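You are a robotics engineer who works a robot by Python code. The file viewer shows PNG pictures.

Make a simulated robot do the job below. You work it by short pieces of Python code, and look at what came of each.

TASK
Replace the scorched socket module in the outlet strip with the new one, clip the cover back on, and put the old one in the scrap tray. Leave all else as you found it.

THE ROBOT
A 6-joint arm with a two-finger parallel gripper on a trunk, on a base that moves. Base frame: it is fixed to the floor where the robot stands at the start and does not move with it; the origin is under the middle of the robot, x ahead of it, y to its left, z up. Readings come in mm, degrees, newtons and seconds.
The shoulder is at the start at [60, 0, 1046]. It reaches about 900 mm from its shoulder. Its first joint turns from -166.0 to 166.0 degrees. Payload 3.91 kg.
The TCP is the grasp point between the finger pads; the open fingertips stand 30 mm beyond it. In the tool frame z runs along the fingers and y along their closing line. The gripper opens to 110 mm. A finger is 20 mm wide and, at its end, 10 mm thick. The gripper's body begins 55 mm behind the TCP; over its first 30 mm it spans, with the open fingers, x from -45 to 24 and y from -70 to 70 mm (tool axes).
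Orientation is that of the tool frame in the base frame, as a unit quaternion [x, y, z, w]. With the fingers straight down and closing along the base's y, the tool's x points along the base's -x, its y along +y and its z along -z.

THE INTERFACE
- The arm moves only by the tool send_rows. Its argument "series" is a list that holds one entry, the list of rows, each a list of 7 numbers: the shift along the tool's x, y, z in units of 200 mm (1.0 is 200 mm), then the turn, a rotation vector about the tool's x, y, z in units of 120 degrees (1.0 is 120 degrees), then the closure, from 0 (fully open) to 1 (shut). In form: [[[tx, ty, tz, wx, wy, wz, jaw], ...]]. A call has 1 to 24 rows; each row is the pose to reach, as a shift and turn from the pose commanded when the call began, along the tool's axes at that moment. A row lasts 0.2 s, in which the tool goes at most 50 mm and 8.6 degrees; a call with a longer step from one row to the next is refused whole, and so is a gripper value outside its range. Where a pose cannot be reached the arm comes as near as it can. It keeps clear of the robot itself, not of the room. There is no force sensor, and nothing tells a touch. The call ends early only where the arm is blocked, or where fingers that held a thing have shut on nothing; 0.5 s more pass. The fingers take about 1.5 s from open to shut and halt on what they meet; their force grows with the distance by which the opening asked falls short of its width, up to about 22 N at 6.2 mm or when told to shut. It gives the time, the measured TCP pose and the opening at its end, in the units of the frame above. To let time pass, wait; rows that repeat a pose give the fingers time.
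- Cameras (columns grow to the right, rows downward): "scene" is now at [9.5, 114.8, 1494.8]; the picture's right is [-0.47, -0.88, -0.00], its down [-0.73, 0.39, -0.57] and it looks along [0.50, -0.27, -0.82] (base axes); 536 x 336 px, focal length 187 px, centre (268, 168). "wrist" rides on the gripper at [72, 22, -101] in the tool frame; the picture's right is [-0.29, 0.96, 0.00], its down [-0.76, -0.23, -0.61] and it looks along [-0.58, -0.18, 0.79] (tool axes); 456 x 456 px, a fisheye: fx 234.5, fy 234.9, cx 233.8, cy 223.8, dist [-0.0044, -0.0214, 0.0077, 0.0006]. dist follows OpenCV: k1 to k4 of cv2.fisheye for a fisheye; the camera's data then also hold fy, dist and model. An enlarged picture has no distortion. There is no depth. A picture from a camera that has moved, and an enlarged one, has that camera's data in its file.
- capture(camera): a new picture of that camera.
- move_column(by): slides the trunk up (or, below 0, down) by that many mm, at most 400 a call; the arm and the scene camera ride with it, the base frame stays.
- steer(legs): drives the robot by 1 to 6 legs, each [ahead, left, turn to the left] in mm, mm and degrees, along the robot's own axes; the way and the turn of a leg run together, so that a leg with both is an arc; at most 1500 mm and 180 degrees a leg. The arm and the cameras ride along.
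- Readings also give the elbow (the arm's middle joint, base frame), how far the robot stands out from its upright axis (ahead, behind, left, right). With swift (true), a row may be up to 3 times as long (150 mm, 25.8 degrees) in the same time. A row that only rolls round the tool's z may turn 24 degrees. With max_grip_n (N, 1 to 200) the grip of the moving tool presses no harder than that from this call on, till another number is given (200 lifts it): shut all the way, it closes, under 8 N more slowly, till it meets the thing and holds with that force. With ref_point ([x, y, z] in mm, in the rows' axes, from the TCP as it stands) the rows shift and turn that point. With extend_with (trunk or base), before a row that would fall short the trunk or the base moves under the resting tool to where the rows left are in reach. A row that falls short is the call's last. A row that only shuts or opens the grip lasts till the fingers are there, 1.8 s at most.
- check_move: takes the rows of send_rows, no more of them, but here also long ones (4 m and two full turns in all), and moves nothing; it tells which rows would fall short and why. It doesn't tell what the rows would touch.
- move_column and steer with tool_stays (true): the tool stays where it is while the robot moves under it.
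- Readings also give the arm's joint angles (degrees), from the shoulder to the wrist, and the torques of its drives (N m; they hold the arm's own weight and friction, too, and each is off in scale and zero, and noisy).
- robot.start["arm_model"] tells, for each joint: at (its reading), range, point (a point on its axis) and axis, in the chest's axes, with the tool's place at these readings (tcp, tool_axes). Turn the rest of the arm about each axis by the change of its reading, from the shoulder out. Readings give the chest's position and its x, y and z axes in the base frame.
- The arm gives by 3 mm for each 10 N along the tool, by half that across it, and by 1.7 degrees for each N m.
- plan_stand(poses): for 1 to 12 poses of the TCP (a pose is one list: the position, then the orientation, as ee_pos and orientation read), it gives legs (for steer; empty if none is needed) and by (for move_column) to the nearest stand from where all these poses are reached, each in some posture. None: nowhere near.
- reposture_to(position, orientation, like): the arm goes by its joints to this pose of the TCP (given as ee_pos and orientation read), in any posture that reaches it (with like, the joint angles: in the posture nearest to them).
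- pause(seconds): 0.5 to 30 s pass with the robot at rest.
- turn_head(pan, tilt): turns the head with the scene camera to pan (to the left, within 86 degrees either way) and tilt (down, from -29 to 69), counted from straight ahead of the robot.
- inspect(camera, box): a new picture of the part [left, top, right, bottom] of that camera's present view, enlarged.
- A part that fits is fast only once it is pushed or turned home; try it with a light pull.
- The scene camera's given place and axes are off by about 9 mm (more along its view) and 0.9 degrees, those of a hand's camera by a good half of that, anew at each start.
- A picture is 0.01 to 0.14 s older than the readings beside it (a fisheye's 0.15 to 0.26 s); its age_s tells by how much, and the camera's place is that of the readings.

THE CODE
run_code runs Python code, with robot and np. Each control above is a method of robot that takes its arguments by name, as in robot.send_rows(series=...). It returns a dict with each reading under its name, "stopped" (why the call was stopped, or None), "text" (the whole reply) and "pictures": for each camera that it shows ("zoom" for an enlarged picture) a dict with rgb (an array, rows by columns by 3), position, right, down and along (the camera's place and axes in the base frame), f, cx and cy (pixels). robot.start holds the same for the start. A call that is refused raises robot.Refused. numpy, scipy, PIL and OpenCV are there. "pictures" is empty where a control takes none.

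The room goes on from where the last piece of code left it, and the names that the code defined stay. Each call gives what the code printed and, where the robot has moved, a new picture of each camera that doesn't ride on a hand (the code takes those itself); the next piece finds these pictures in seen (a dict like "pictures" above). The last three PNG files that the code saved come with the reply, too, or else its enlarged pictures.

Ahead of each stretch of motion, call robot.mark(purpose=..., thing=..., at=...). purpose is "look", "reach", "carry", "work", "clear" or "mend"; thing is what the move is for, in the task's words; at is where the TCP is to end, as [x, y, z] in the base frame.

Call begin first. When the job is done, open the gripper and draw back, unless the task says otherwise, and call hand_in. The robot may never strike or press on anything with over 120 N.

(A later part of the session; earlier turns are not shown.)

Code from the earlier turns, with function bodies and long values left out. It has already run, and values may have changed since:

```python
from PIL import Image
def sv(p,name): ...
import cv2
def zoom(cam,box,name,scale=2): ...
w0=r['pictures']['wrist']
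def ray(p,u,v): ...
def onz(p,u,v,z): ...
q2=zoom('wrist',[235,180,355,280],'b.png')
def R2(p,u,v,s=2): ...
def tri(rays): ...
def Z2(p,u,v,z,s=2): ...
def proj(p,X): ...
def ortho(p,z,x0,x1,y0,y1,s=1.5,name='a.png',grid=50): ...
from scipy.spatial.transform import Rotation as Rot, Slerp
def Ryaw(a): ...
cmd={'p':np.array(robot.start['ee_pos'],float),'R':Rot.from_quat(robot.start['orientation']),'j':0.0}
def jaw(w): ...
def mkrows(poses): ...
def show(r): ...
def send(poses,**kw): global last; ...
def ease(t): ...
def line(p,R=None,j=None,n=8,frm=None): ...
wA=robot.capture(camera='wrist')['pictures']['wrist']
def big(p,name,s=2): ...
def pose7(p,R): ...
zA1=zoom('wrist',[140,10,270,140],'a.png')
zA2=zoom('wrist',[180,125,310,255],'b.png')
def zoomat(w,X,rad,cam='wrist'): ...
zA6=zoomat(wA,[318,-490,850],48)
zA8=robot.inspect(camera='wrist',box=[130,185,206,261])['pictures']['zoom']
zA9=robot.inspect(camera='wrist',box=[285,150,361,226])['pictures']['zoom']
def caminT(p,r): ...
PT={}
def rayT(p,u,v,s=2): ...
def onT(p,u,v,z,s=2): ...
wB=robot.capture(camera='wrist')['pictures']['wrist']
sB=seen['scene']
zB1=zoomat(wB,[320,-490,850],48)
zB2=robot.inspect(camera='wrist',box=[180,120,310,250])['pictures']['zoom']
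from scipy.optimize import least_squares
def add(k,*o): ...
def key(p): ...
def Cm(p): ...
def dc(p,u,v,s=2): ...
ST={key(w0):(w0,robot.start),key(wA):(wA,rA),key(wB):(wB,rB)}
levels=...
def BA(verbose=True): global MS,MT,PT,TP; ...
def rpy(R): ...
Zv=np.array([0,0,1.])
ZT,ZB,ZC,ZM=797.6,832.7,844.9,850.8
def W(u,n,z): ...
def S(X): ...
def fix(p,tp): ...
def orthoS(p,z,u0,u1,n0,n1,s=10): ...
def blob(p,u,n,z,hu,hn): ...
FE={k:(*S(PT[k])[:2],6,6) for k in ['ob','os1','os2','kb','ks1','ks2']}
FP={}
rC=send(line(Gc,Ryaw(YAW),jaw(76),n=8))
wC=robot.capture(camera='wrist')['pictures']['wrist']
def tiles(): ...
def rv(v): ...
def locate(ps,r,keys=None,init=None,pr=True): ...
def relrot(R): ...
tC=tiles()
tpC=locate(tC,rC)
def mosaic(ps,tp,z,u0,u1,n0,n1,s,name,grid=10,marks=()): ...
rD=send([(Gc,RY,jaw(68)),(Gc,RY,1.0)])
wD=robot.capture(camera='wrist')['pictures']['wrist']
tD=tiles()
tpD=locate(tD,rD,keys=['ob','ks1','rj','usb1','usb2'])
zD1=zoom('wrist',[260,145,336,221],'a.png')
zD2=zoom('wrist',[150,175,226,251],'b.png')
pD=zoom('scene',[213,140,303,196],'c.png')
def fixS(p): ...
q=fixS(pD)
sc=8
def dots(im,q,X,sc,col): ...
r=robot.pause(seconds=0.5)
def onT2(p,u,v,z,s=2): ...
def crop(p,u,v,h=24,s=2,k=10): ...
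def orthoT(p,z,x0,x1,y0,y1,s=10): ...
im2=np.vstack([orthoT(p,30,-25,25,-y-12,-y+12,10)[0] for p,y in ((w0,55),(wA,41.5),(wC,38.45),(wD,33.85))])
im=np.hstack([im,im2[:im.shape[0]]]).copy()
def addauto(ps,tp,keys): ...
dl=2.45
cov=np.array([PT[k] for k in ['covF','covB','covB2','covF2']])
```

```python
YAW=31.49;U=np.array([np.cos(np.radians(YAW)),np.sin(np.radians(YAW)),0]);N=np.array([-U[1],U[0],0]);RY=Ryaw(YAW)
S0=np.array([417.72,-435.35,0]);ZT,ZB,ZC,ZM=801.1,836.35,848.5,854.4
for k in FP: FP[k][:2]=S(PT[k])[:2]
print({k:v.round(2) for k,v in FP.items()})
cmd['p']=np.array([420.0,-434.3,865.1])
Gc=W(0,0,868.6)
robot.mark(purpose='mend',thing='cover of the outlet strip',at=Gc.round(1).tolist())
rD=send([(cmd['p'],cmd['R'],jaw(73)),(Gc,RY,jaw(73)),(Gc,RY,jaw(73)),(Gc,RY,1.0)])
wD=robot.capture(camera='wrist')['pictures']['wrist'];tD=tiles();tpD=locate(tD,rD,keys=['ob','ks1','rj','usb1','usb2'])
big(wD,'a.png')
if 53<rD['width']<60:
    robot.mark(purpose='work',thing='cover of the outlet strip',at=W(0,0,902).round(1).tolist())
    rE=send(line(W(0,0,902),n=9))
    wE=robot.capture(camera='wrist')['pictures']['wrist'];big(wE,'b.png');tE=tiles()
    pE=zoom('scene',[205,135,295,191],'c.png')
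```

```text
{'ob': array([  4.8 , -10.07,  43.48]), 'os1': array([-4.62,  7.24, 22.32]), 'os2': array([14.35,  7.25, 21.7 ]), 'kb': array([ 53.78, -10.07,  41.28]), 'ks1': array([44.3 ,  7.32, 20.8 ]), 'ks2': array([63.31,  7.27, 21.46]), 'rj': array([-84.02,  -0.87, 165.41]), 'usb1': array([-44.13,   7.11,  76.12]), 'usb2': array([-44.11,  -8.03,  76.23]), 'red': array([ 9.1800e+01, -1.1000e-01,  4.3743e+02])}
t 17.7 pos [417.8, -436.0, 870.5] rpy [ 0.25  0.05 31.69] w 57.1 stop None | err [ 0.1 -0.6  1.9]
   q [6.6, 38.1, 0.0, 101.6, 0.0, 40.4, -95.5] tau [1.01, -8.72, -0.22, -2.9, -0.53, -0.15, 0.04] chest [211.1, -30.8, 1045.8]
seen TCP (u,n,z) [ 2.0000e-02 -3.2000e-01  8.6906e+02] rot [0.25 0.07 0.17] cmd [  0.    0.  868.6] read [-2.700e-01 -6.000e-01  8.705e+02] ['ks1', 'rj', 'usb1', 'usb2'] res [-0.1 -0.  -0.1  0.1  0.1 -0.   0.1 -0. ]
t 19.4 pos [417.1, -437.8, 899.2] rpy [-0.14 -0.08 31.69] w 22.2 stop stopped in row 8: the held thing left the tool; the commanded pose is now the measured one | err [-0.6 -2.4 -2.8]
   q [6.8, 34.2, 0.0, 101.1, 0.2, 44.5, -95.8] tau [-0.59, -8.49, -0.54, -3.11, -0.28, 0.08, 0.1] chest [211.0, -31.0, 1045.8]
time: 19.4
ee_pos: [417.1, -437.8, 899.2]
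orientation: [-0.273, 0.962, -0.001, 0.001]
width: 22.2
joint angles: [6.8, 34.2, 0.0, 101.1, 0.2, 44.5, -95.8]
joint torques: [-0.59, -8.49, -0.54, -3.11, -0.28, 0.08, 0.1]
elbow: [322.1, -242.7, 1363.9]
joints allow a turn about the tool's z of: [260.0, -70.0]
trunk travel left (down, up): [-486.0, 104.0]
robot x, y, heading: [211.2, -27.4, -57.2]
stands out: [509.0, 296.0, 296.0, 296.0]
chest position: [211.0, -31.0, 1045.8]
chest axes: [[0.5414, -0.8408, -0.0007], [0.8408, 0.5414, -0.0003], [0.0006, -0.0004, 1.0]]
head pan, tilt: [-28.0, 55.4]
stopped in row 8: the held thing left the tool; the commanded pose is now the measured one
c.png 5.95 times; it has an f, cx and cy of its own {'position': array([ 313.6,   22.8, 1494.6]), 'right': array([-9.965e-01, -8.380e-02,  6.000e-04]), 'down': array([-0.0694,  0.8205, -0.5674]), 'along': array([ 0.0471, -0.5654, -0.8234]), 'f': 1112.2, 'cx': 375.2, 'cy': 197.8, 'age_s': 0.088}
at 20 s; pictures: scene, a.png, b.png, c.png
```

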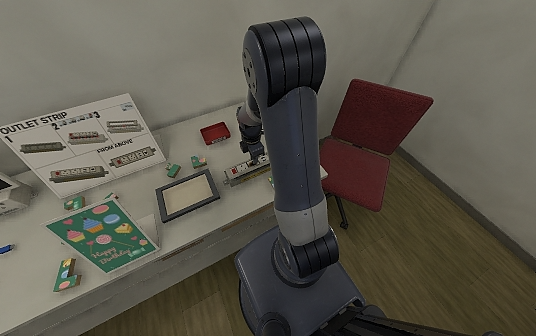

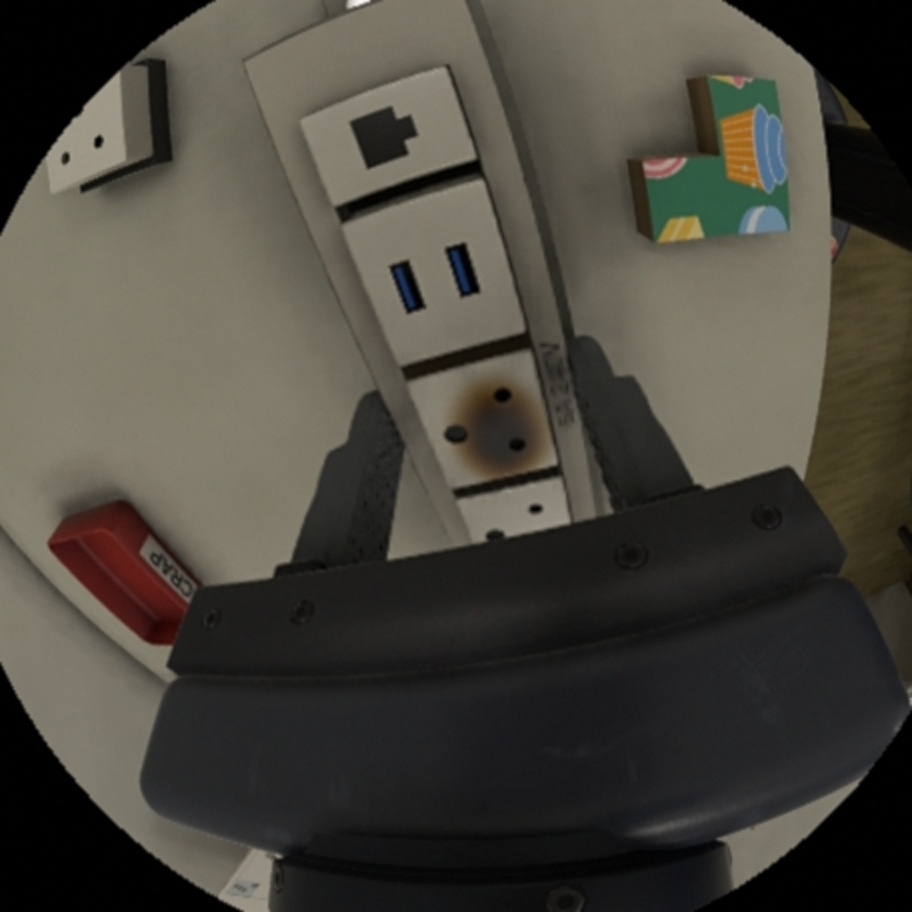

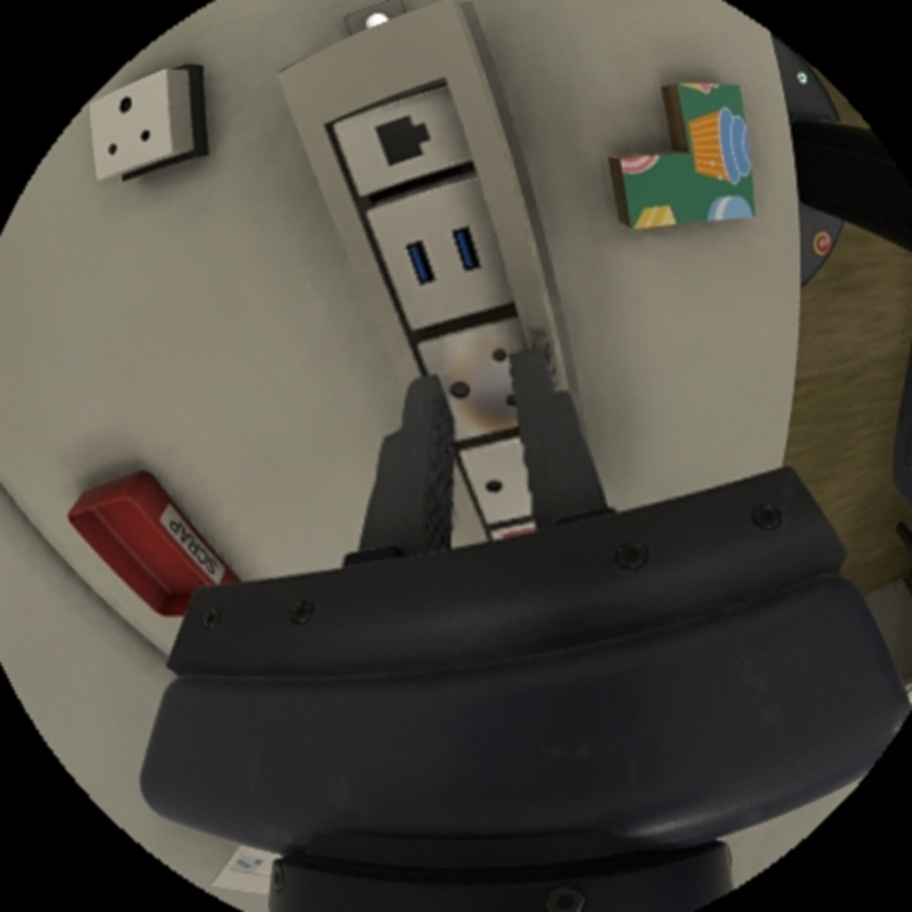

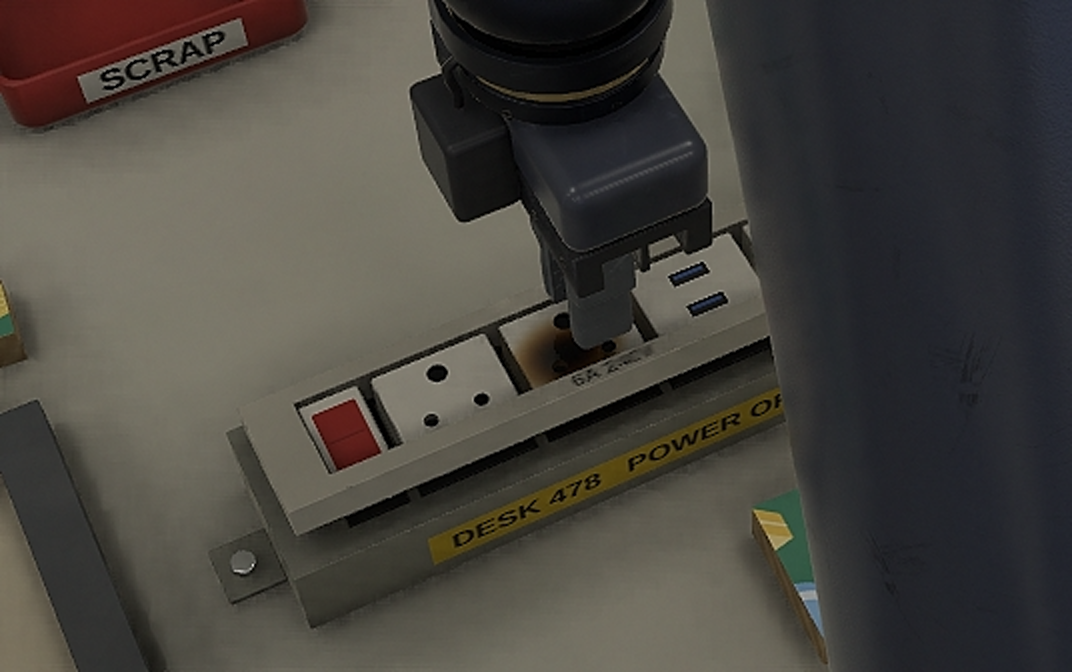

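```python
wE=robot.capture(camera='wrist')['pictures']['wrist'];print(wE['position']);tE=tiles()
tpE=locate(tE,rE,keys=['ob','kb','rj','usb1','usb2'])
zE1=zoom('wrist',[135,10,265,140],'a.png');zE2=zoom('wrist',[180,110,310,240],'b.png')
pE=zoom('scene',[205,135,295,191],'c.png',scale=3)
```

```text
[ 345.2 -455.3  997.5]
seen TCP (u,n,z) [-1.1600e+00 -8.2000e-01  8.9754e+02] rot [-0.12 -0.08  0.16] cmd [  0.   0. 902.] read [ -1.81  -1.77 899.2 ] ['ob', 'kb', 'rj', 'usb1', 'usb2'] res [-0.  -0.2 -0.   0.  -0.1  0.   0.1  0.1  0.1  0. ]
a.png 1.75 times; it has an f, cx and cy of its own {'position': array([ 345.2, -455.3,  997.5]), 'right': array([-0.2557,  0.9668, -0.0018]), 'down': array([0.767 , 0.204 , 0.6083]), 'along': array([ 0.5885,  0.1542, -0.7937]), 'f': 411.4, 'cx': 328.9, 'cy': 610.2, 'age_s': 0.199}
b.png 3.11 times; it has an f, cx and cy of its own {'position': array([ 345.2, -455.3,  997.5]), 'right': array([-0.2557,  0.9668, -0.0018]), 'down': array([0.767 , 0.204 , 0.6083]), 'along': array([ 0.5885,  0.1542, -0.7937]), 'f': 729.9, 'cx': 186.0, 'cy': 402.6, 'age_s': 0.199}
c.png 5.95 times; it has an f, cx and cy of its own {'position': array([ 313.6,   22.8, 1494.6]), 'right': array([-9.965e-01, -8.380e-02,  6.000e-04]), 'down': array([-0.0694,  0.8205, -0.5674]), 'along': array([ 0.0471, -0.5654, -0.8234]), 'f': 1112.2, 'cx': 375.2, 'cy': 197.8, 'age_s': 0.088}
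at 20 s; pictures: a.png, b.png, c.png
```

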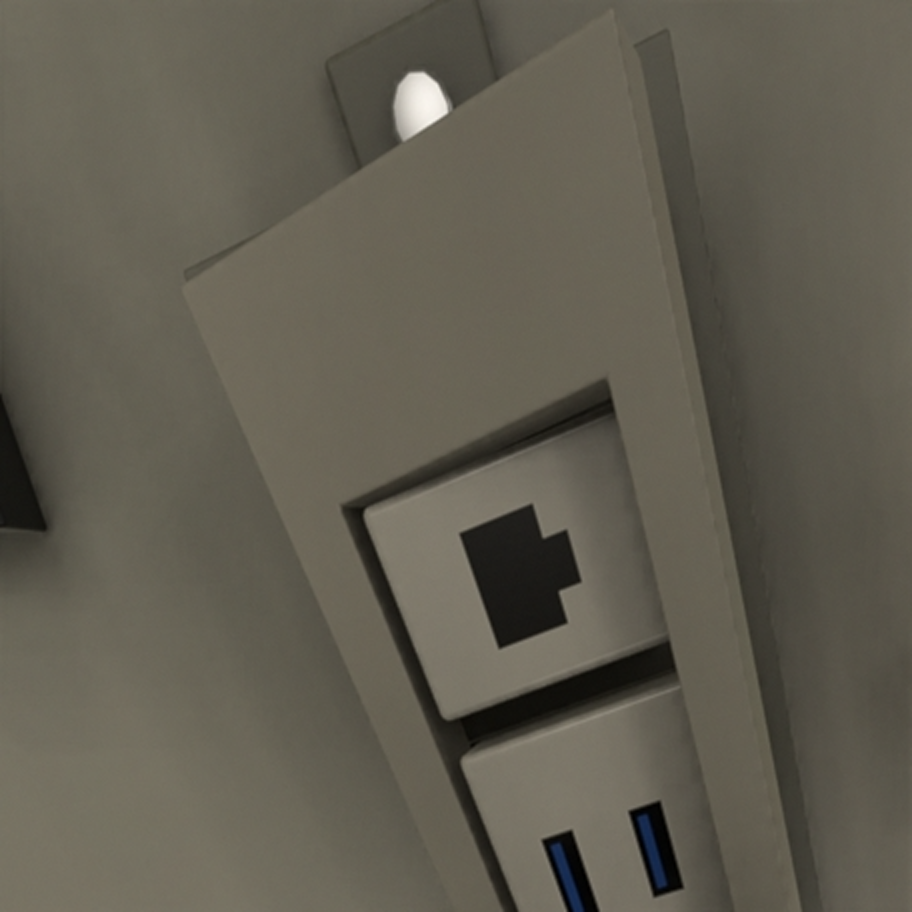

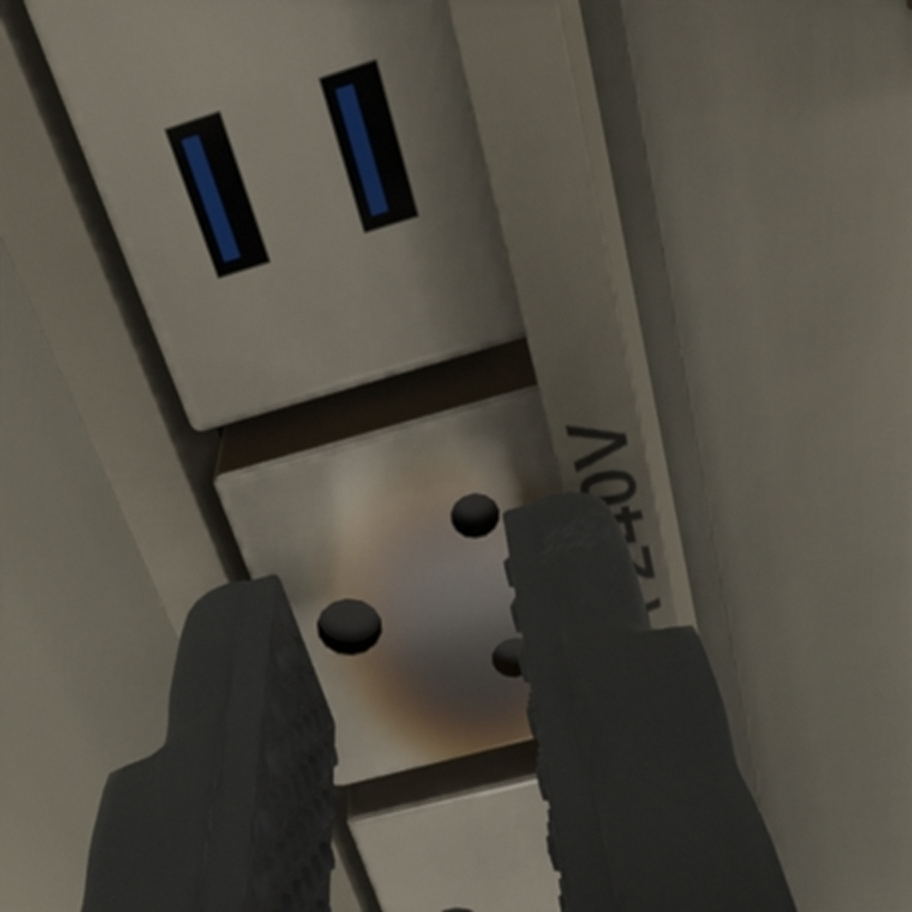

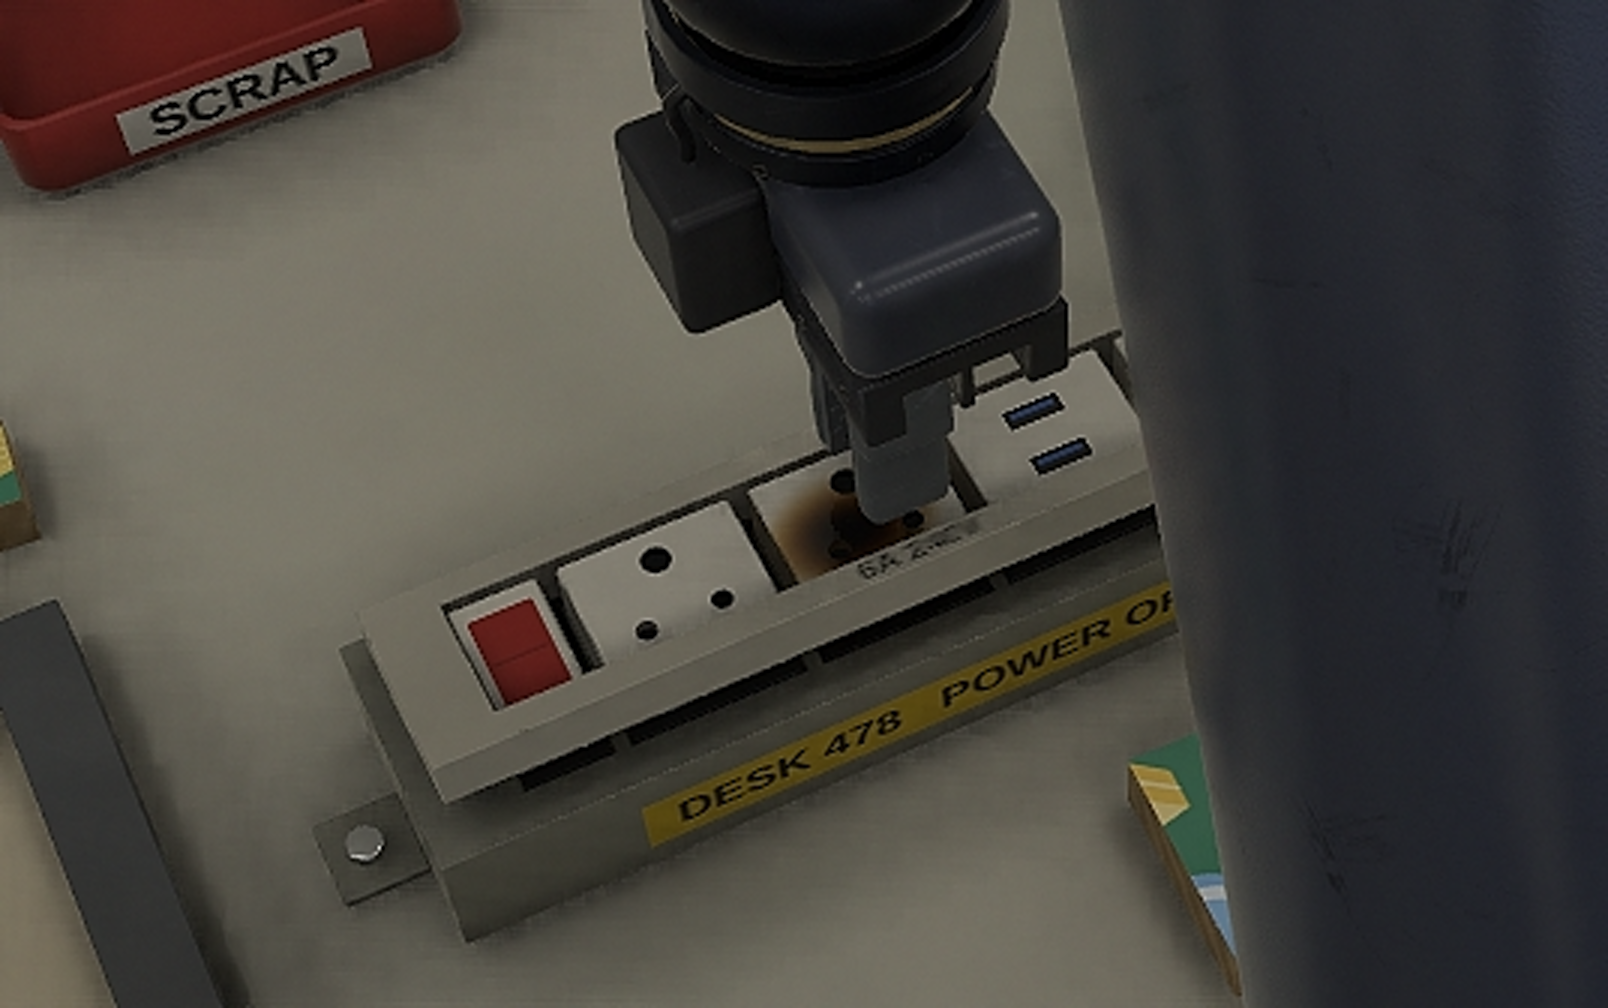

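```python
def P2(q,X,s=2): return (proj(q,X)+0.5)*s-0.5
HL,HW,TH=121.7,28.7,12.15
def coverpts(x,L): 
    L=rv(x[3:6]).apply(np.atleast_2d(L))+x[:3];return np.array([W(*l) for l in L])
qE=fix(zE1,tpE);qS=fixS(pE)
def f(x):
    O=[(qE,2,(613,10),(-HL,HW,0)),(qE,2,(182,290),(-HL,-HW,0)),(qE,2,(608,378),(x[6],x[8],0)),(qE,2,(340,504),(x[6],-x[8],0)),(qE,2,(634,45),(-HL,HW,-TH)),
    (qS,3,(437,768),(HL,HW,0)),(qS,3,(356,609),(HL,-HW,0)),(qS,3,(447,803),(HL,HW,-TH)),(qS,3,(441,603),(x[7],-x[8],0)),(qS,3,(493,711),(x[7],x[8],0))]
    return np.concatenate([P2(q,coverpts(x,L),s)[0]-uv for q,s,uv,L in O])
s=least_squares(f,[0,0,860,10,0,0,-98,103,20]);print(s.x.round(2),s.fun.round(1));xE=s.x
for L in [(0,HW,0),(0,HW,-TH),(0,20,0),(0,20,-TH),(0,-20,0),(0,-20,-TH),(0,-HW,0),(0,-HW,-TH)]: print(L,S(coverpts(xE,L)).round(1))
im=mosaic([zE2,zE1],tpE,ZM,-130,70,-45,45,6,'a.png')
a=orthoS(qS,ZB,-60,140,-45,55,6)[0];Image.fromarray(np.clip(a*1.8,0,255).astype(np.uint8)).save('b.png')
```

```text
[-5.0000e-01 -1.7800e+00  8.5840e+02  1.2310e+01 -3.9000e-01  2.4000e-01
 -9.7580e+01  1.0404e+02  1.9760e+01] [-3.  -6.5 -1.  -3.6 -1.2 -2.   0.5  2.6  3.6  9.5 -3.4 -1.4  0.4  2.8
 -0.1  0.  -1.3  2.6  2.1 -0.5]
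(0, 28.7, 0) [[-6.000e-01  2.630e+01  8.645e+02]]
(0, 28.7, -12.15) [[-6.000e-01  2.890e+01  8.526e+02]]
(0, 20, 0) [[-6.000e-01  1.780e+01  8.627e+02]]
(0, 20, -12.15) [[-5.000e-01  2.040e+01  8.508e+02]]
(0, -20, 0) [[-4.000e-01 -2.130e+01  8.541e+02]]
(0, -20, -12.15) [[-3.000e-01 -1.870e+01  8.423e+02]]
(0, -28.7, 0) [[-4.000e-01 -2.980e+01  8.523e+02]]
(0, -28.7, -12.15) [[-3.000e-01 -2.720e+01  8.404e+02]]
at 20 s; pictures: a.png, b.png
```

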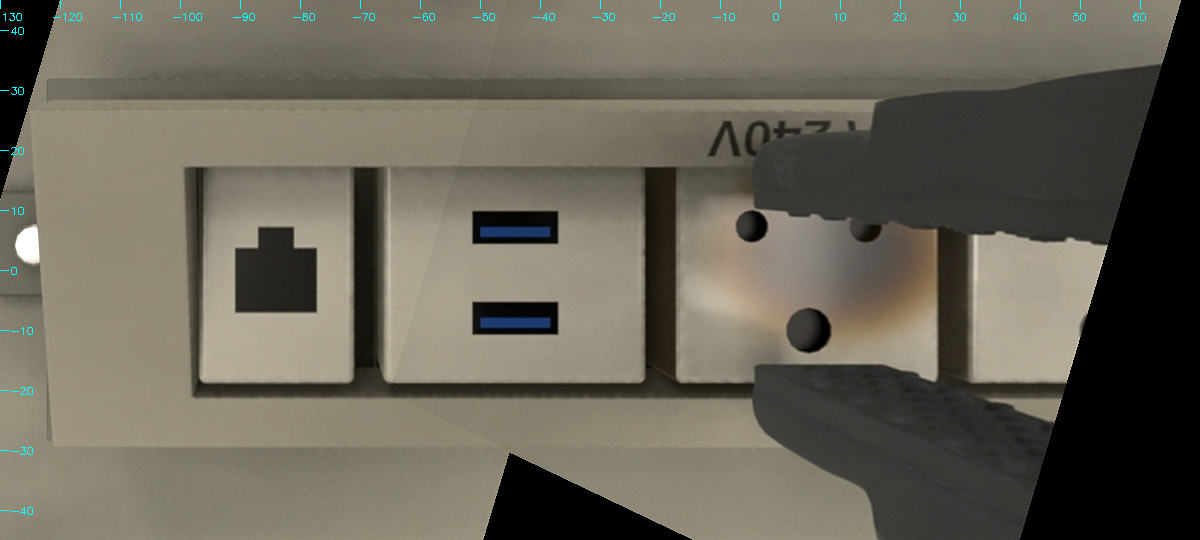

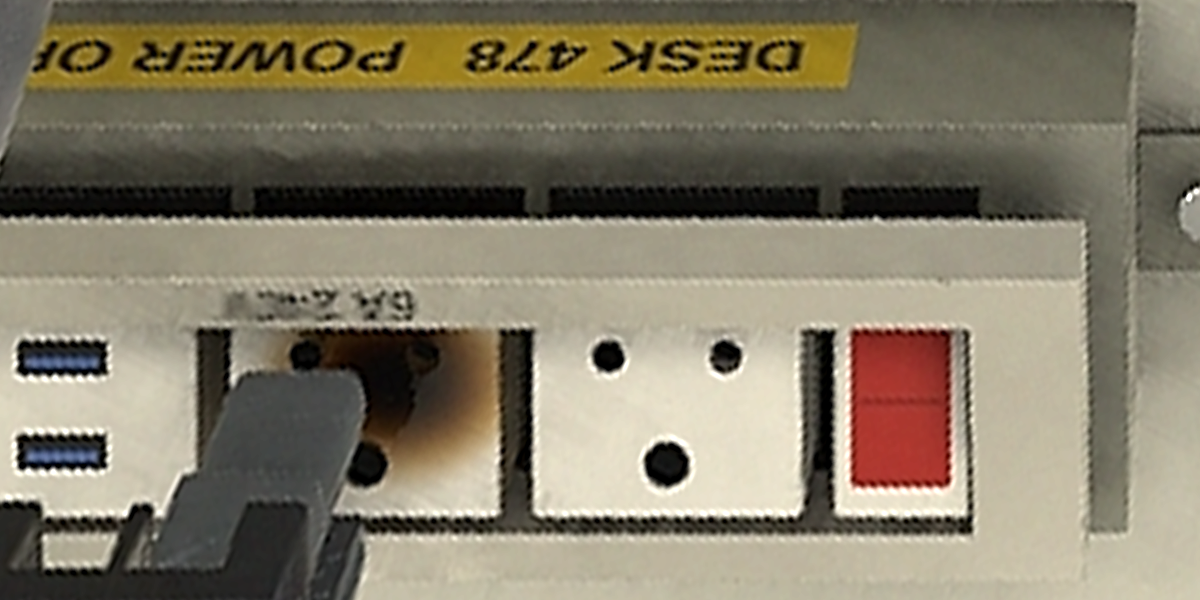

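```python
cmd['p'],cmd['R']=tpE;cmd['j']=jaw(22)
def Rs(a,b=0,c=0): return Rot.from_rotvec(np.radians(a*U+b*N+c*Zv))*RY
def attip(tip,R): return tip-R.apply([0,0,30])
Rg=Rs(11.5,-0.3,0.15)
tip0=tpE[0]+tpE[1].apply([0,0,30]);tip1=coverpts(xE,(0.4,-0.3,9.5))[0];tip2=coverpts(xE,(0.4,-0.3,-12.0))[0]
sl=Slerp([0,1],Rot.concatenate([tpE[1],Rg]))
P=[(attip(tip0+(tip1-tip0)*ease(i/5),sl(ease(i/5))),sl(ease(i/5)),jaw(74)) for i in range(1,6)]
P+=line(attip(tip2,Rg),n=4,frm=P[-1])
robot.mark(purpose='mend',thing='cover of the outlet strip',at=P[-1][0].round(1).tolist())
rF=send(P)
wF=robot.capture(camera='wrist')['pictures']['wrist'];tF=tiles();tpF=locate(tF,rF,keys=['ob','ks1','rj','usb1','usb2']);big(wF,'a.png')
print('tips',[S(tpF[0]+tpF[1].apply([0,y,30])).round(1) for y in (-28.7,28.7)])
pF=zoom('scene',[205,135,295,191],'c.png')
```

```text
t 21.6 pos [419.6, -442.0, 875.5] rpy [11.58 -0.41 31.58] w 73.7 stop None | err [-0.8 -1.9 -0.5]
   q [6.3, 42.4, 0.0, 92.3, -0.7, 56.8, -94.7] tau [-0.85, -10.09, -0.3, -3.0, -0.24, 0.24, 0.07] chest [211.1, -31.2, 1045.8]
seen TCP (u,n,z) [ -1.19  -6.74 878.52] rot [11.59 -0.42  0.11] cmd [-1.7000e-01 -5.4900e+00  8.7601e+02] read [ -1.87  -6.65 875.5 ] ['ob', 'ks1', 'rj', 'usb1', 'usb2'] res [-0.3 -0.   0.1  0.1 -0.2  0.   0.1 -0.   0.2  0. ]
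tips [array([ -0.9, -28.8, 843.4]), array([ -1.1,  27.4, 854.9])]
c.png 5.95 times; it has an f, cx and cy of its own {'position': array([ 313.8,   22.6, 1494.6]), 'right': array([-9.965e-01, -8.380e-02,  7.000e-04]), 'down': array([-0.0694,  0.8206, -0.5673]), 'along': array([ 0.047 , -0.5653, -0.8235]), 'f': 1112.2, 'cx': 375.2, 'cy': 197.8, 'age_s': 0.088}
at 22 s; pictures: scene, a.png, c.png
```

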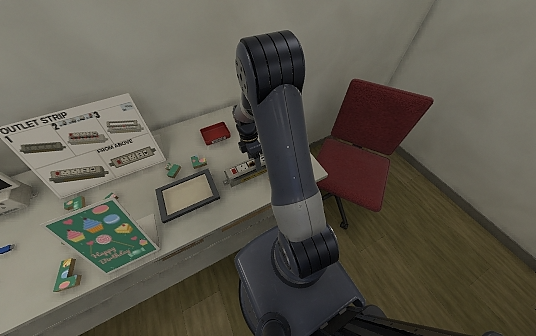

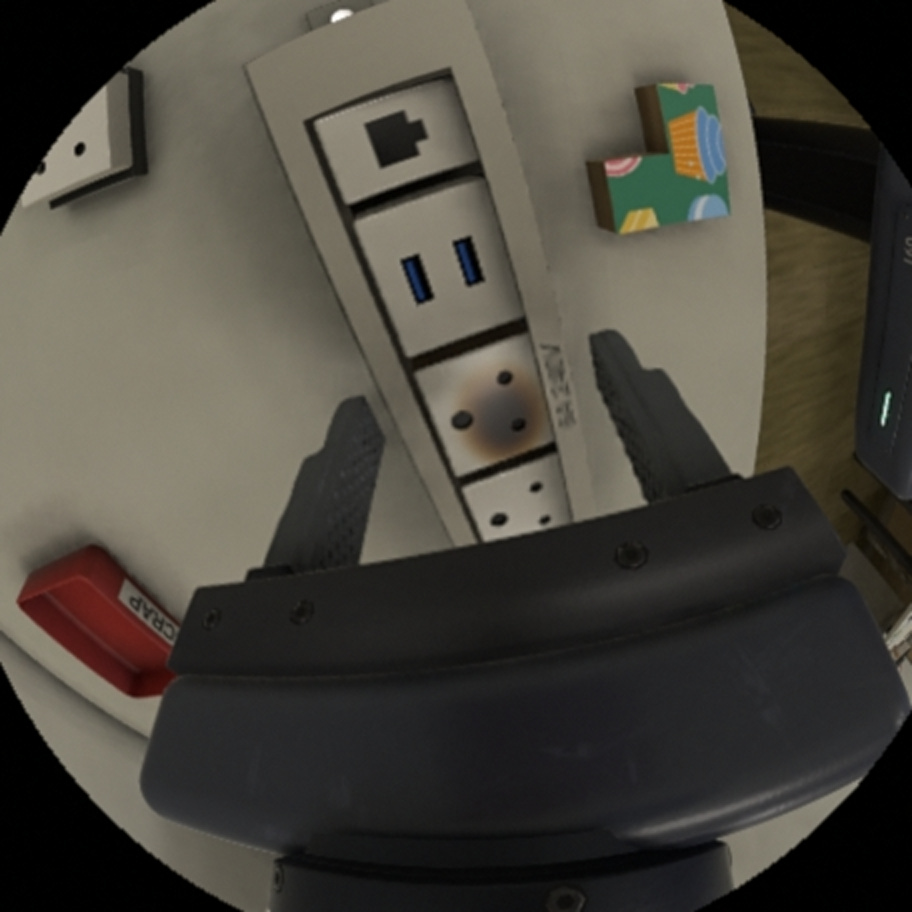

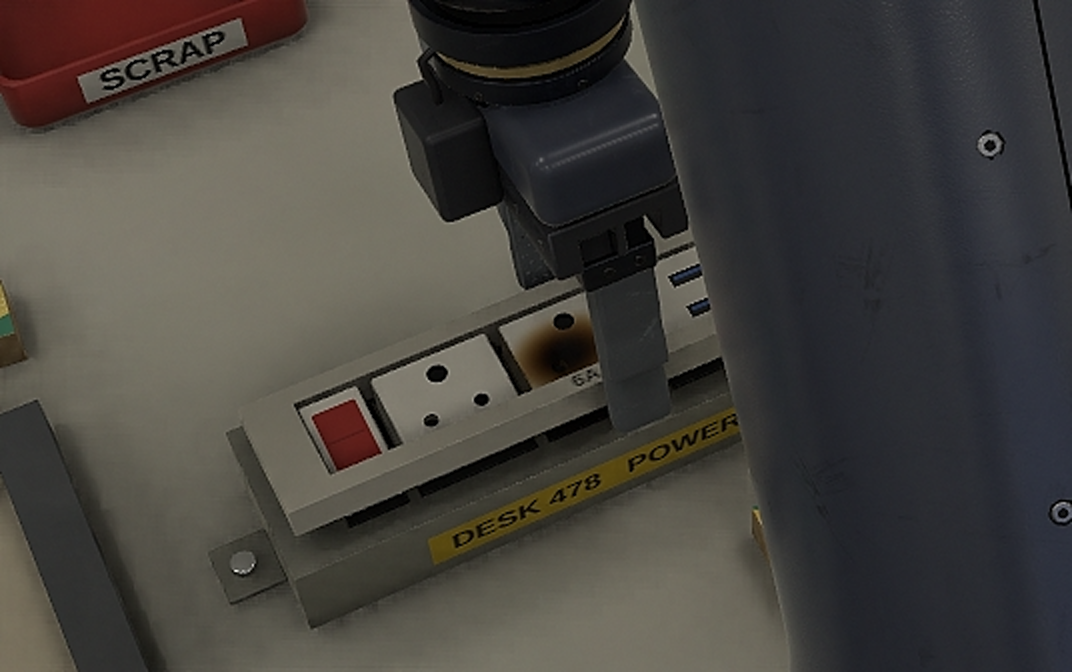

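```python
cmd['p']=tpF[0]-[0,0,0.2]
Rg=Rs(11.5,-0.2,0.15)
Gt=attip(tip2-[0,0,0.2],Rg)
robot.mark(purpose='mend',thing='cover of the outlet strip',at=Gt.round(1).tolist())
rG=send([(Gt,Rg,jaw(74)),(Gt,Rg,1.0)])
wG=robot.capture(camera='wrist')['pictures']['wrist'];tG=tiles();tpG=locate(tG,rG,keys=['ob','ks1','rj','usb1','usb2']);big(wG,'a.png')
if 54<rG['width']<60:
    ta=cmd['p']+cmd['R'].apply([0,0,30]);tb=W(0,0,852.5)
    sl=Slerp([0,1],Rot.concatenate([Rg,Rs(-0.3)]))
    P=[(attip(ta+(tb-ta)*ease(i/7),sl(ease(i/7))),sl(ease(i/7)),1.0) for i in range(1,8)]
    P+=line(W(0,0,905),RY,n=6,frm=P[-1])
    robot.mark(purpose='work',thing='cover of the outlet strip',at=P[-1][0].round(1).tolist())
    rH=send(P)
    wH=robot.capture(camera='wrist')['pictures']['wrist'];tH=tiles();big(wH,'b.png');tpH=locate(tH,rH,keys=['ob','kb','ks1','rj','usb1','usb2'])
    pH=zoom('scene',[205,135,295,191],'c.png')
```

```text
t 22.8 pos [421.1, -439.7, 875.0] rpy [11.36 -0.35 31.59] w 57.1 stop None | err [ 0.6  0.4 -0.8]
   q [6.1, 42.4, 0.0, 92.6, -0.7, 56.2, -94.5] tau [0.24, -9.83, -0.53, -1.85, -0.36, 0.59, 0.04] chest [211.2, -31.2, 1045.8]
seen TCP (u,n,z) [ 5.2000e-01 -5.3700e+00  8.7385e+02] rot [11.37 -0.3   0.11] cmd [-1.1000e-01 -5.4900e+00  8.7581e+02] read [ 6.10e-01 -5.47e+00  8.75e+02] ['ob', 'ks1', 'rj', 'usb1', 'usb2'] res [-0.2 -0.2  0.1  0.  -0.1 -0.   0.1  0.   0.1  0.1]
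t 26.3 pos [419.0, -434.5, 903.9] rpy [-0.33  0.09 31.58] w 57.1 stop None | err [ 1.3  0.9 -1.1]
   q [6.4, 33.3, 0.0, 101.5, -0.2, 44.9, -95.2] tau [-0.52, -8.3, -0.26, -3.17, -0.2, 0.05, 0.04] chest [211.0, -31.0, 1045.8]
seen TCP (u,n,z) [8.0000e-01 1.2600e+00 9.0252e+02] rot [-0.3   0.1   0.14] cmd [  0.   0. 905.] read [1.540e+00 6.000e-02 9.039e+02] ['ob', 'kb', 'ks1', 'rj', 'usb1', 'usb2'] res [-0.2 -0.1 -0.1 -0.   0.2  0.  -0.1  0.2  0.2 -0.1  0.   0. ]
c.png 5.95 times; it has an f, cx and cy of its own {'position': array([ 313.6,   22.8, 1494.6]), 'right': array([-9.965e-01, -8.380e-02,  6.000e-04]), 'down': array([-0.0694,  0.8205, -0.5674]), 'along': array([ 0.0471, -0.5655, -0.8234]), 'f': 1112.2, 'cx': 375.2, 'cy': 197.8, 'age_s': 0.097}
at 26 s; pictures: scene, a.png, b.png, c.png
```

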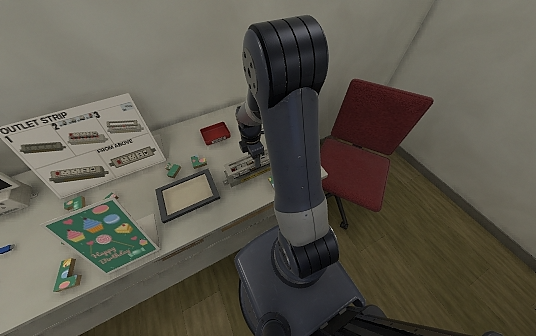

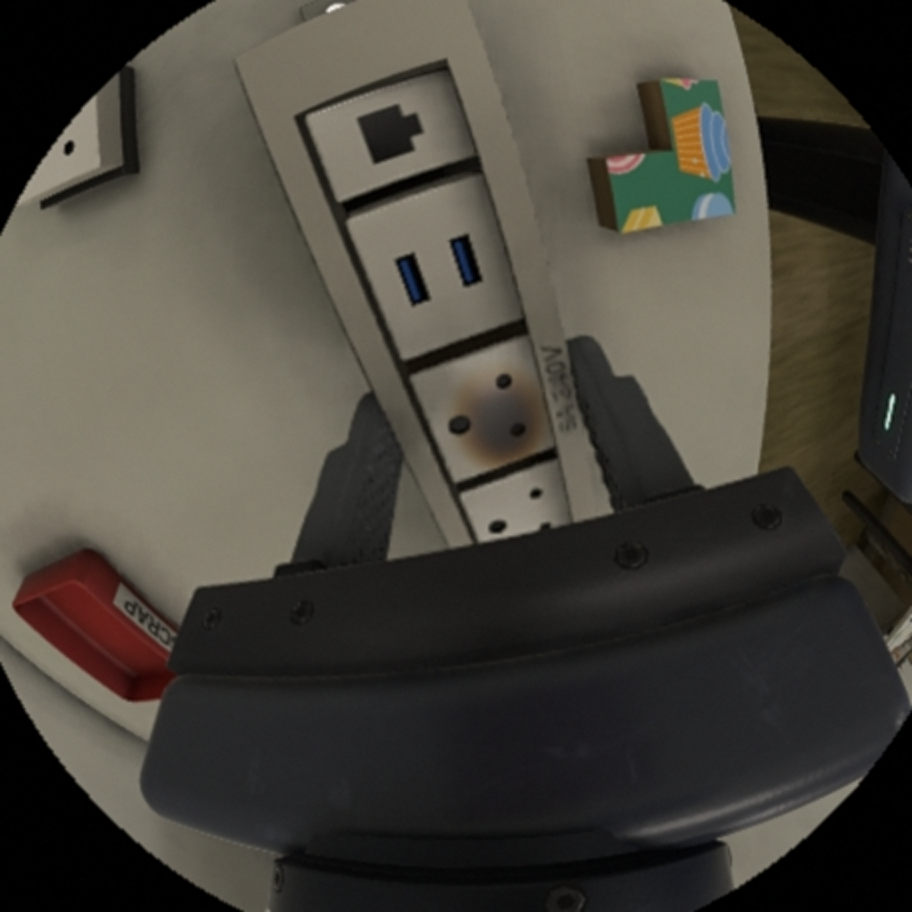

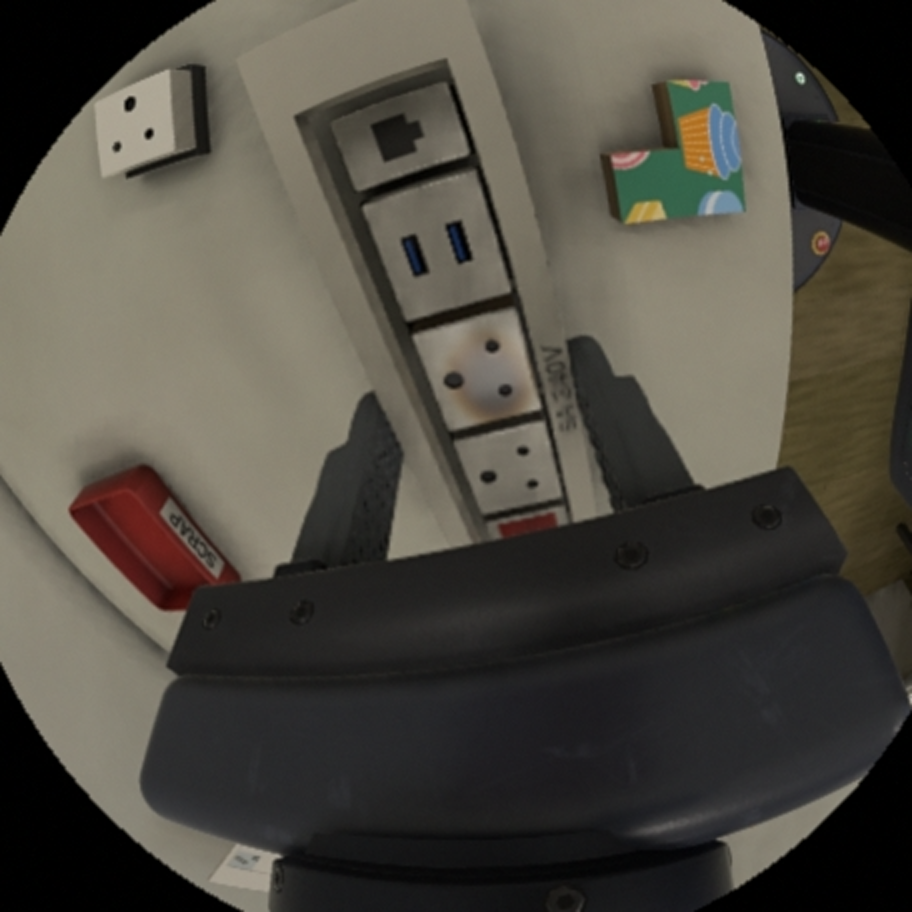

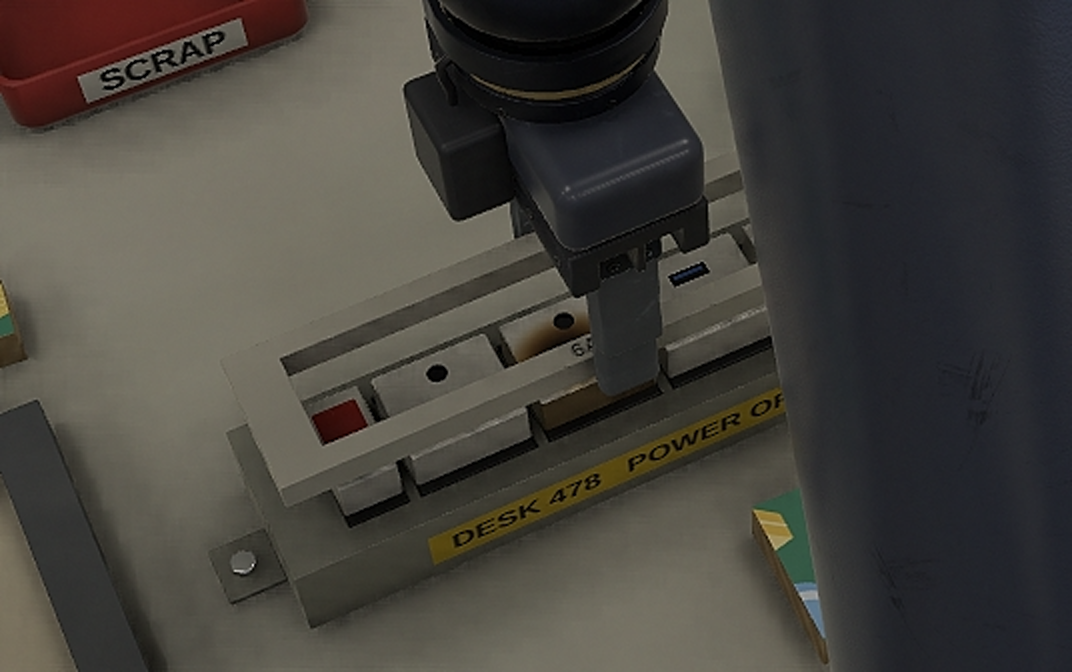

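```python
import time
cmd['p']=cmd['p']+0.9*U+1.1*N-2.2*Zv
def bez(ctrl,n,R=None,j=None,rspan=(0,1),jspan=(0,1),frm=None):
    p0,Ra,j0=frm or (cmd['p'],cmd['R'],cmd['j']);R=Ra if R is None else R;j=j0 if j is None else j
    from scipy.interpolate import BSpline
    C=np.array([p0]+[np.array(c,float) for c in ctrl]);k=min(2,len(C)-1)
    kn=np.r_[[0]*k,np.linspace(0,1,len(C)-k+1),[1]*k];X=BSpline(kn,C,k)(np.linspace(0,1,400))
    L=np.r_[0,np.cumsum(np.linalg.norm(np.diff(X,axis=0),axis=1))];sl=Slerp([0,1],Rot.concatenate([Ra,R]));out=[]
    for i in range(1,n+1):
        t=i/n;s=ease(t)*L[-1];fr=lambda sp:float(np.clip((t-sp[0])/(sp[1]-sp[0]),0,1))
        a=fr(rspan);out.append((np.array([np.interp(s,L,X[:,d]) for d in range(3)]),sl(min(1,0.5*a+0.5*ease(a))),j0+(j-j0)*fr(jspan)))
    return out
def snap():
    time.sleep(0.6);return robot.capture(camera='wrist')['pictures']['wrist']
def edge(ps,tp,z,axis,at,rng,h=2.0):
    # sub-pixel edge position: axis 'n' -> edge at n~at over u range; 'u' -> edge at u~at over n range
    for p in ps:
        box=(rng[0],rng[1],at-h,at+h) if axis=='n' else (at-h,at+h,rng[0],rng[1])
        im,A,B,ok=orthoS(fix(p,tp),z,*box,s=20)
        if ok.all():
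            g=im.astype(float).mean(2);g,c=(g.mean(1),B[:,0]) if axis=='n' else (g.mean(0),A[0])
            from scipy.ndimage import gaussian_filter1d
            d=np.abs(gaussian_filter1d(g,2,order=1));return round(float(c[np.argmax(d)]),2)
mosaic(tH,tpH,886,-130,70,-45,45,6,'a.png')
print([(u,edge(tH,tpH,886,'n',29.9,(u-5,u+5)),edge(tH,tpH,886,'n',-27.5,(u-5,u+5))) for u in (-90,-30,35)])
PK=(35,-150)
P=bez([W(10,-45,912),W(*PK,905),W(*PK,832.5)],12,R=RY)
print(np.array([S(p[0]) for p in P]).round())
robot.mark(purpose='carry',thing='cover of the outlet strip',at=P[-1][0].round(1).tolist())
rI=send(P);wI=snap();big(wI,'b.png');pI=zoom('scene',[195,120,285,176],'c.png')
```

```text
[(-90, 30.17, -27.93), (-30, 30.07, -27.88), (35, 30.22, -27.77)]
[[   2.   -2.  903.]
 [   4.  -12.  905.]
 [   7.  -28.  907.]
 [  11.  -49.  909.]
 [  17.  -73.  909.]
 [  23.  -99.  908.]
 [  29. -124.  901.]
 [  33. -140.  883.]
 [  34. -147.  863.]
 [  35. -149.  846.]
 [  35. -150.  836.]
 [  35. -150.  832.]]
t 29.7 pos [525.6, -545.8, 833.0] rpy [-0.19  0.17 31.69] w 57.1 stop None | err [-0.3 -0.8  0.5]
   q [1.5, 57.6, 0.0, 69.6, -0.2, 52.5, -90.2] tau [-0.25, -12.95, -0.34, -3.88, -0.26, 0.09, 0.05] chest [211.3, -31.4, 1045.8]
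c.png 5.95 times; it has an f, cx and cy of its own {'position': array([ 314.1,   22.3, 1494.6]), 'right': array([-9.965e-01, -8.380e-02,  9.000e-04]), 'down': array([-0.0695,  0.8207, -0.5671]), 'along': array([ 0.0468, -0.5652, -0.8236]), 'f': 1112.2, 'cx': 434.8, 'cy': 287.1, 'age_s': 0.103}
at 30 s; pictures: scene, a.png, b.png, c.png
```

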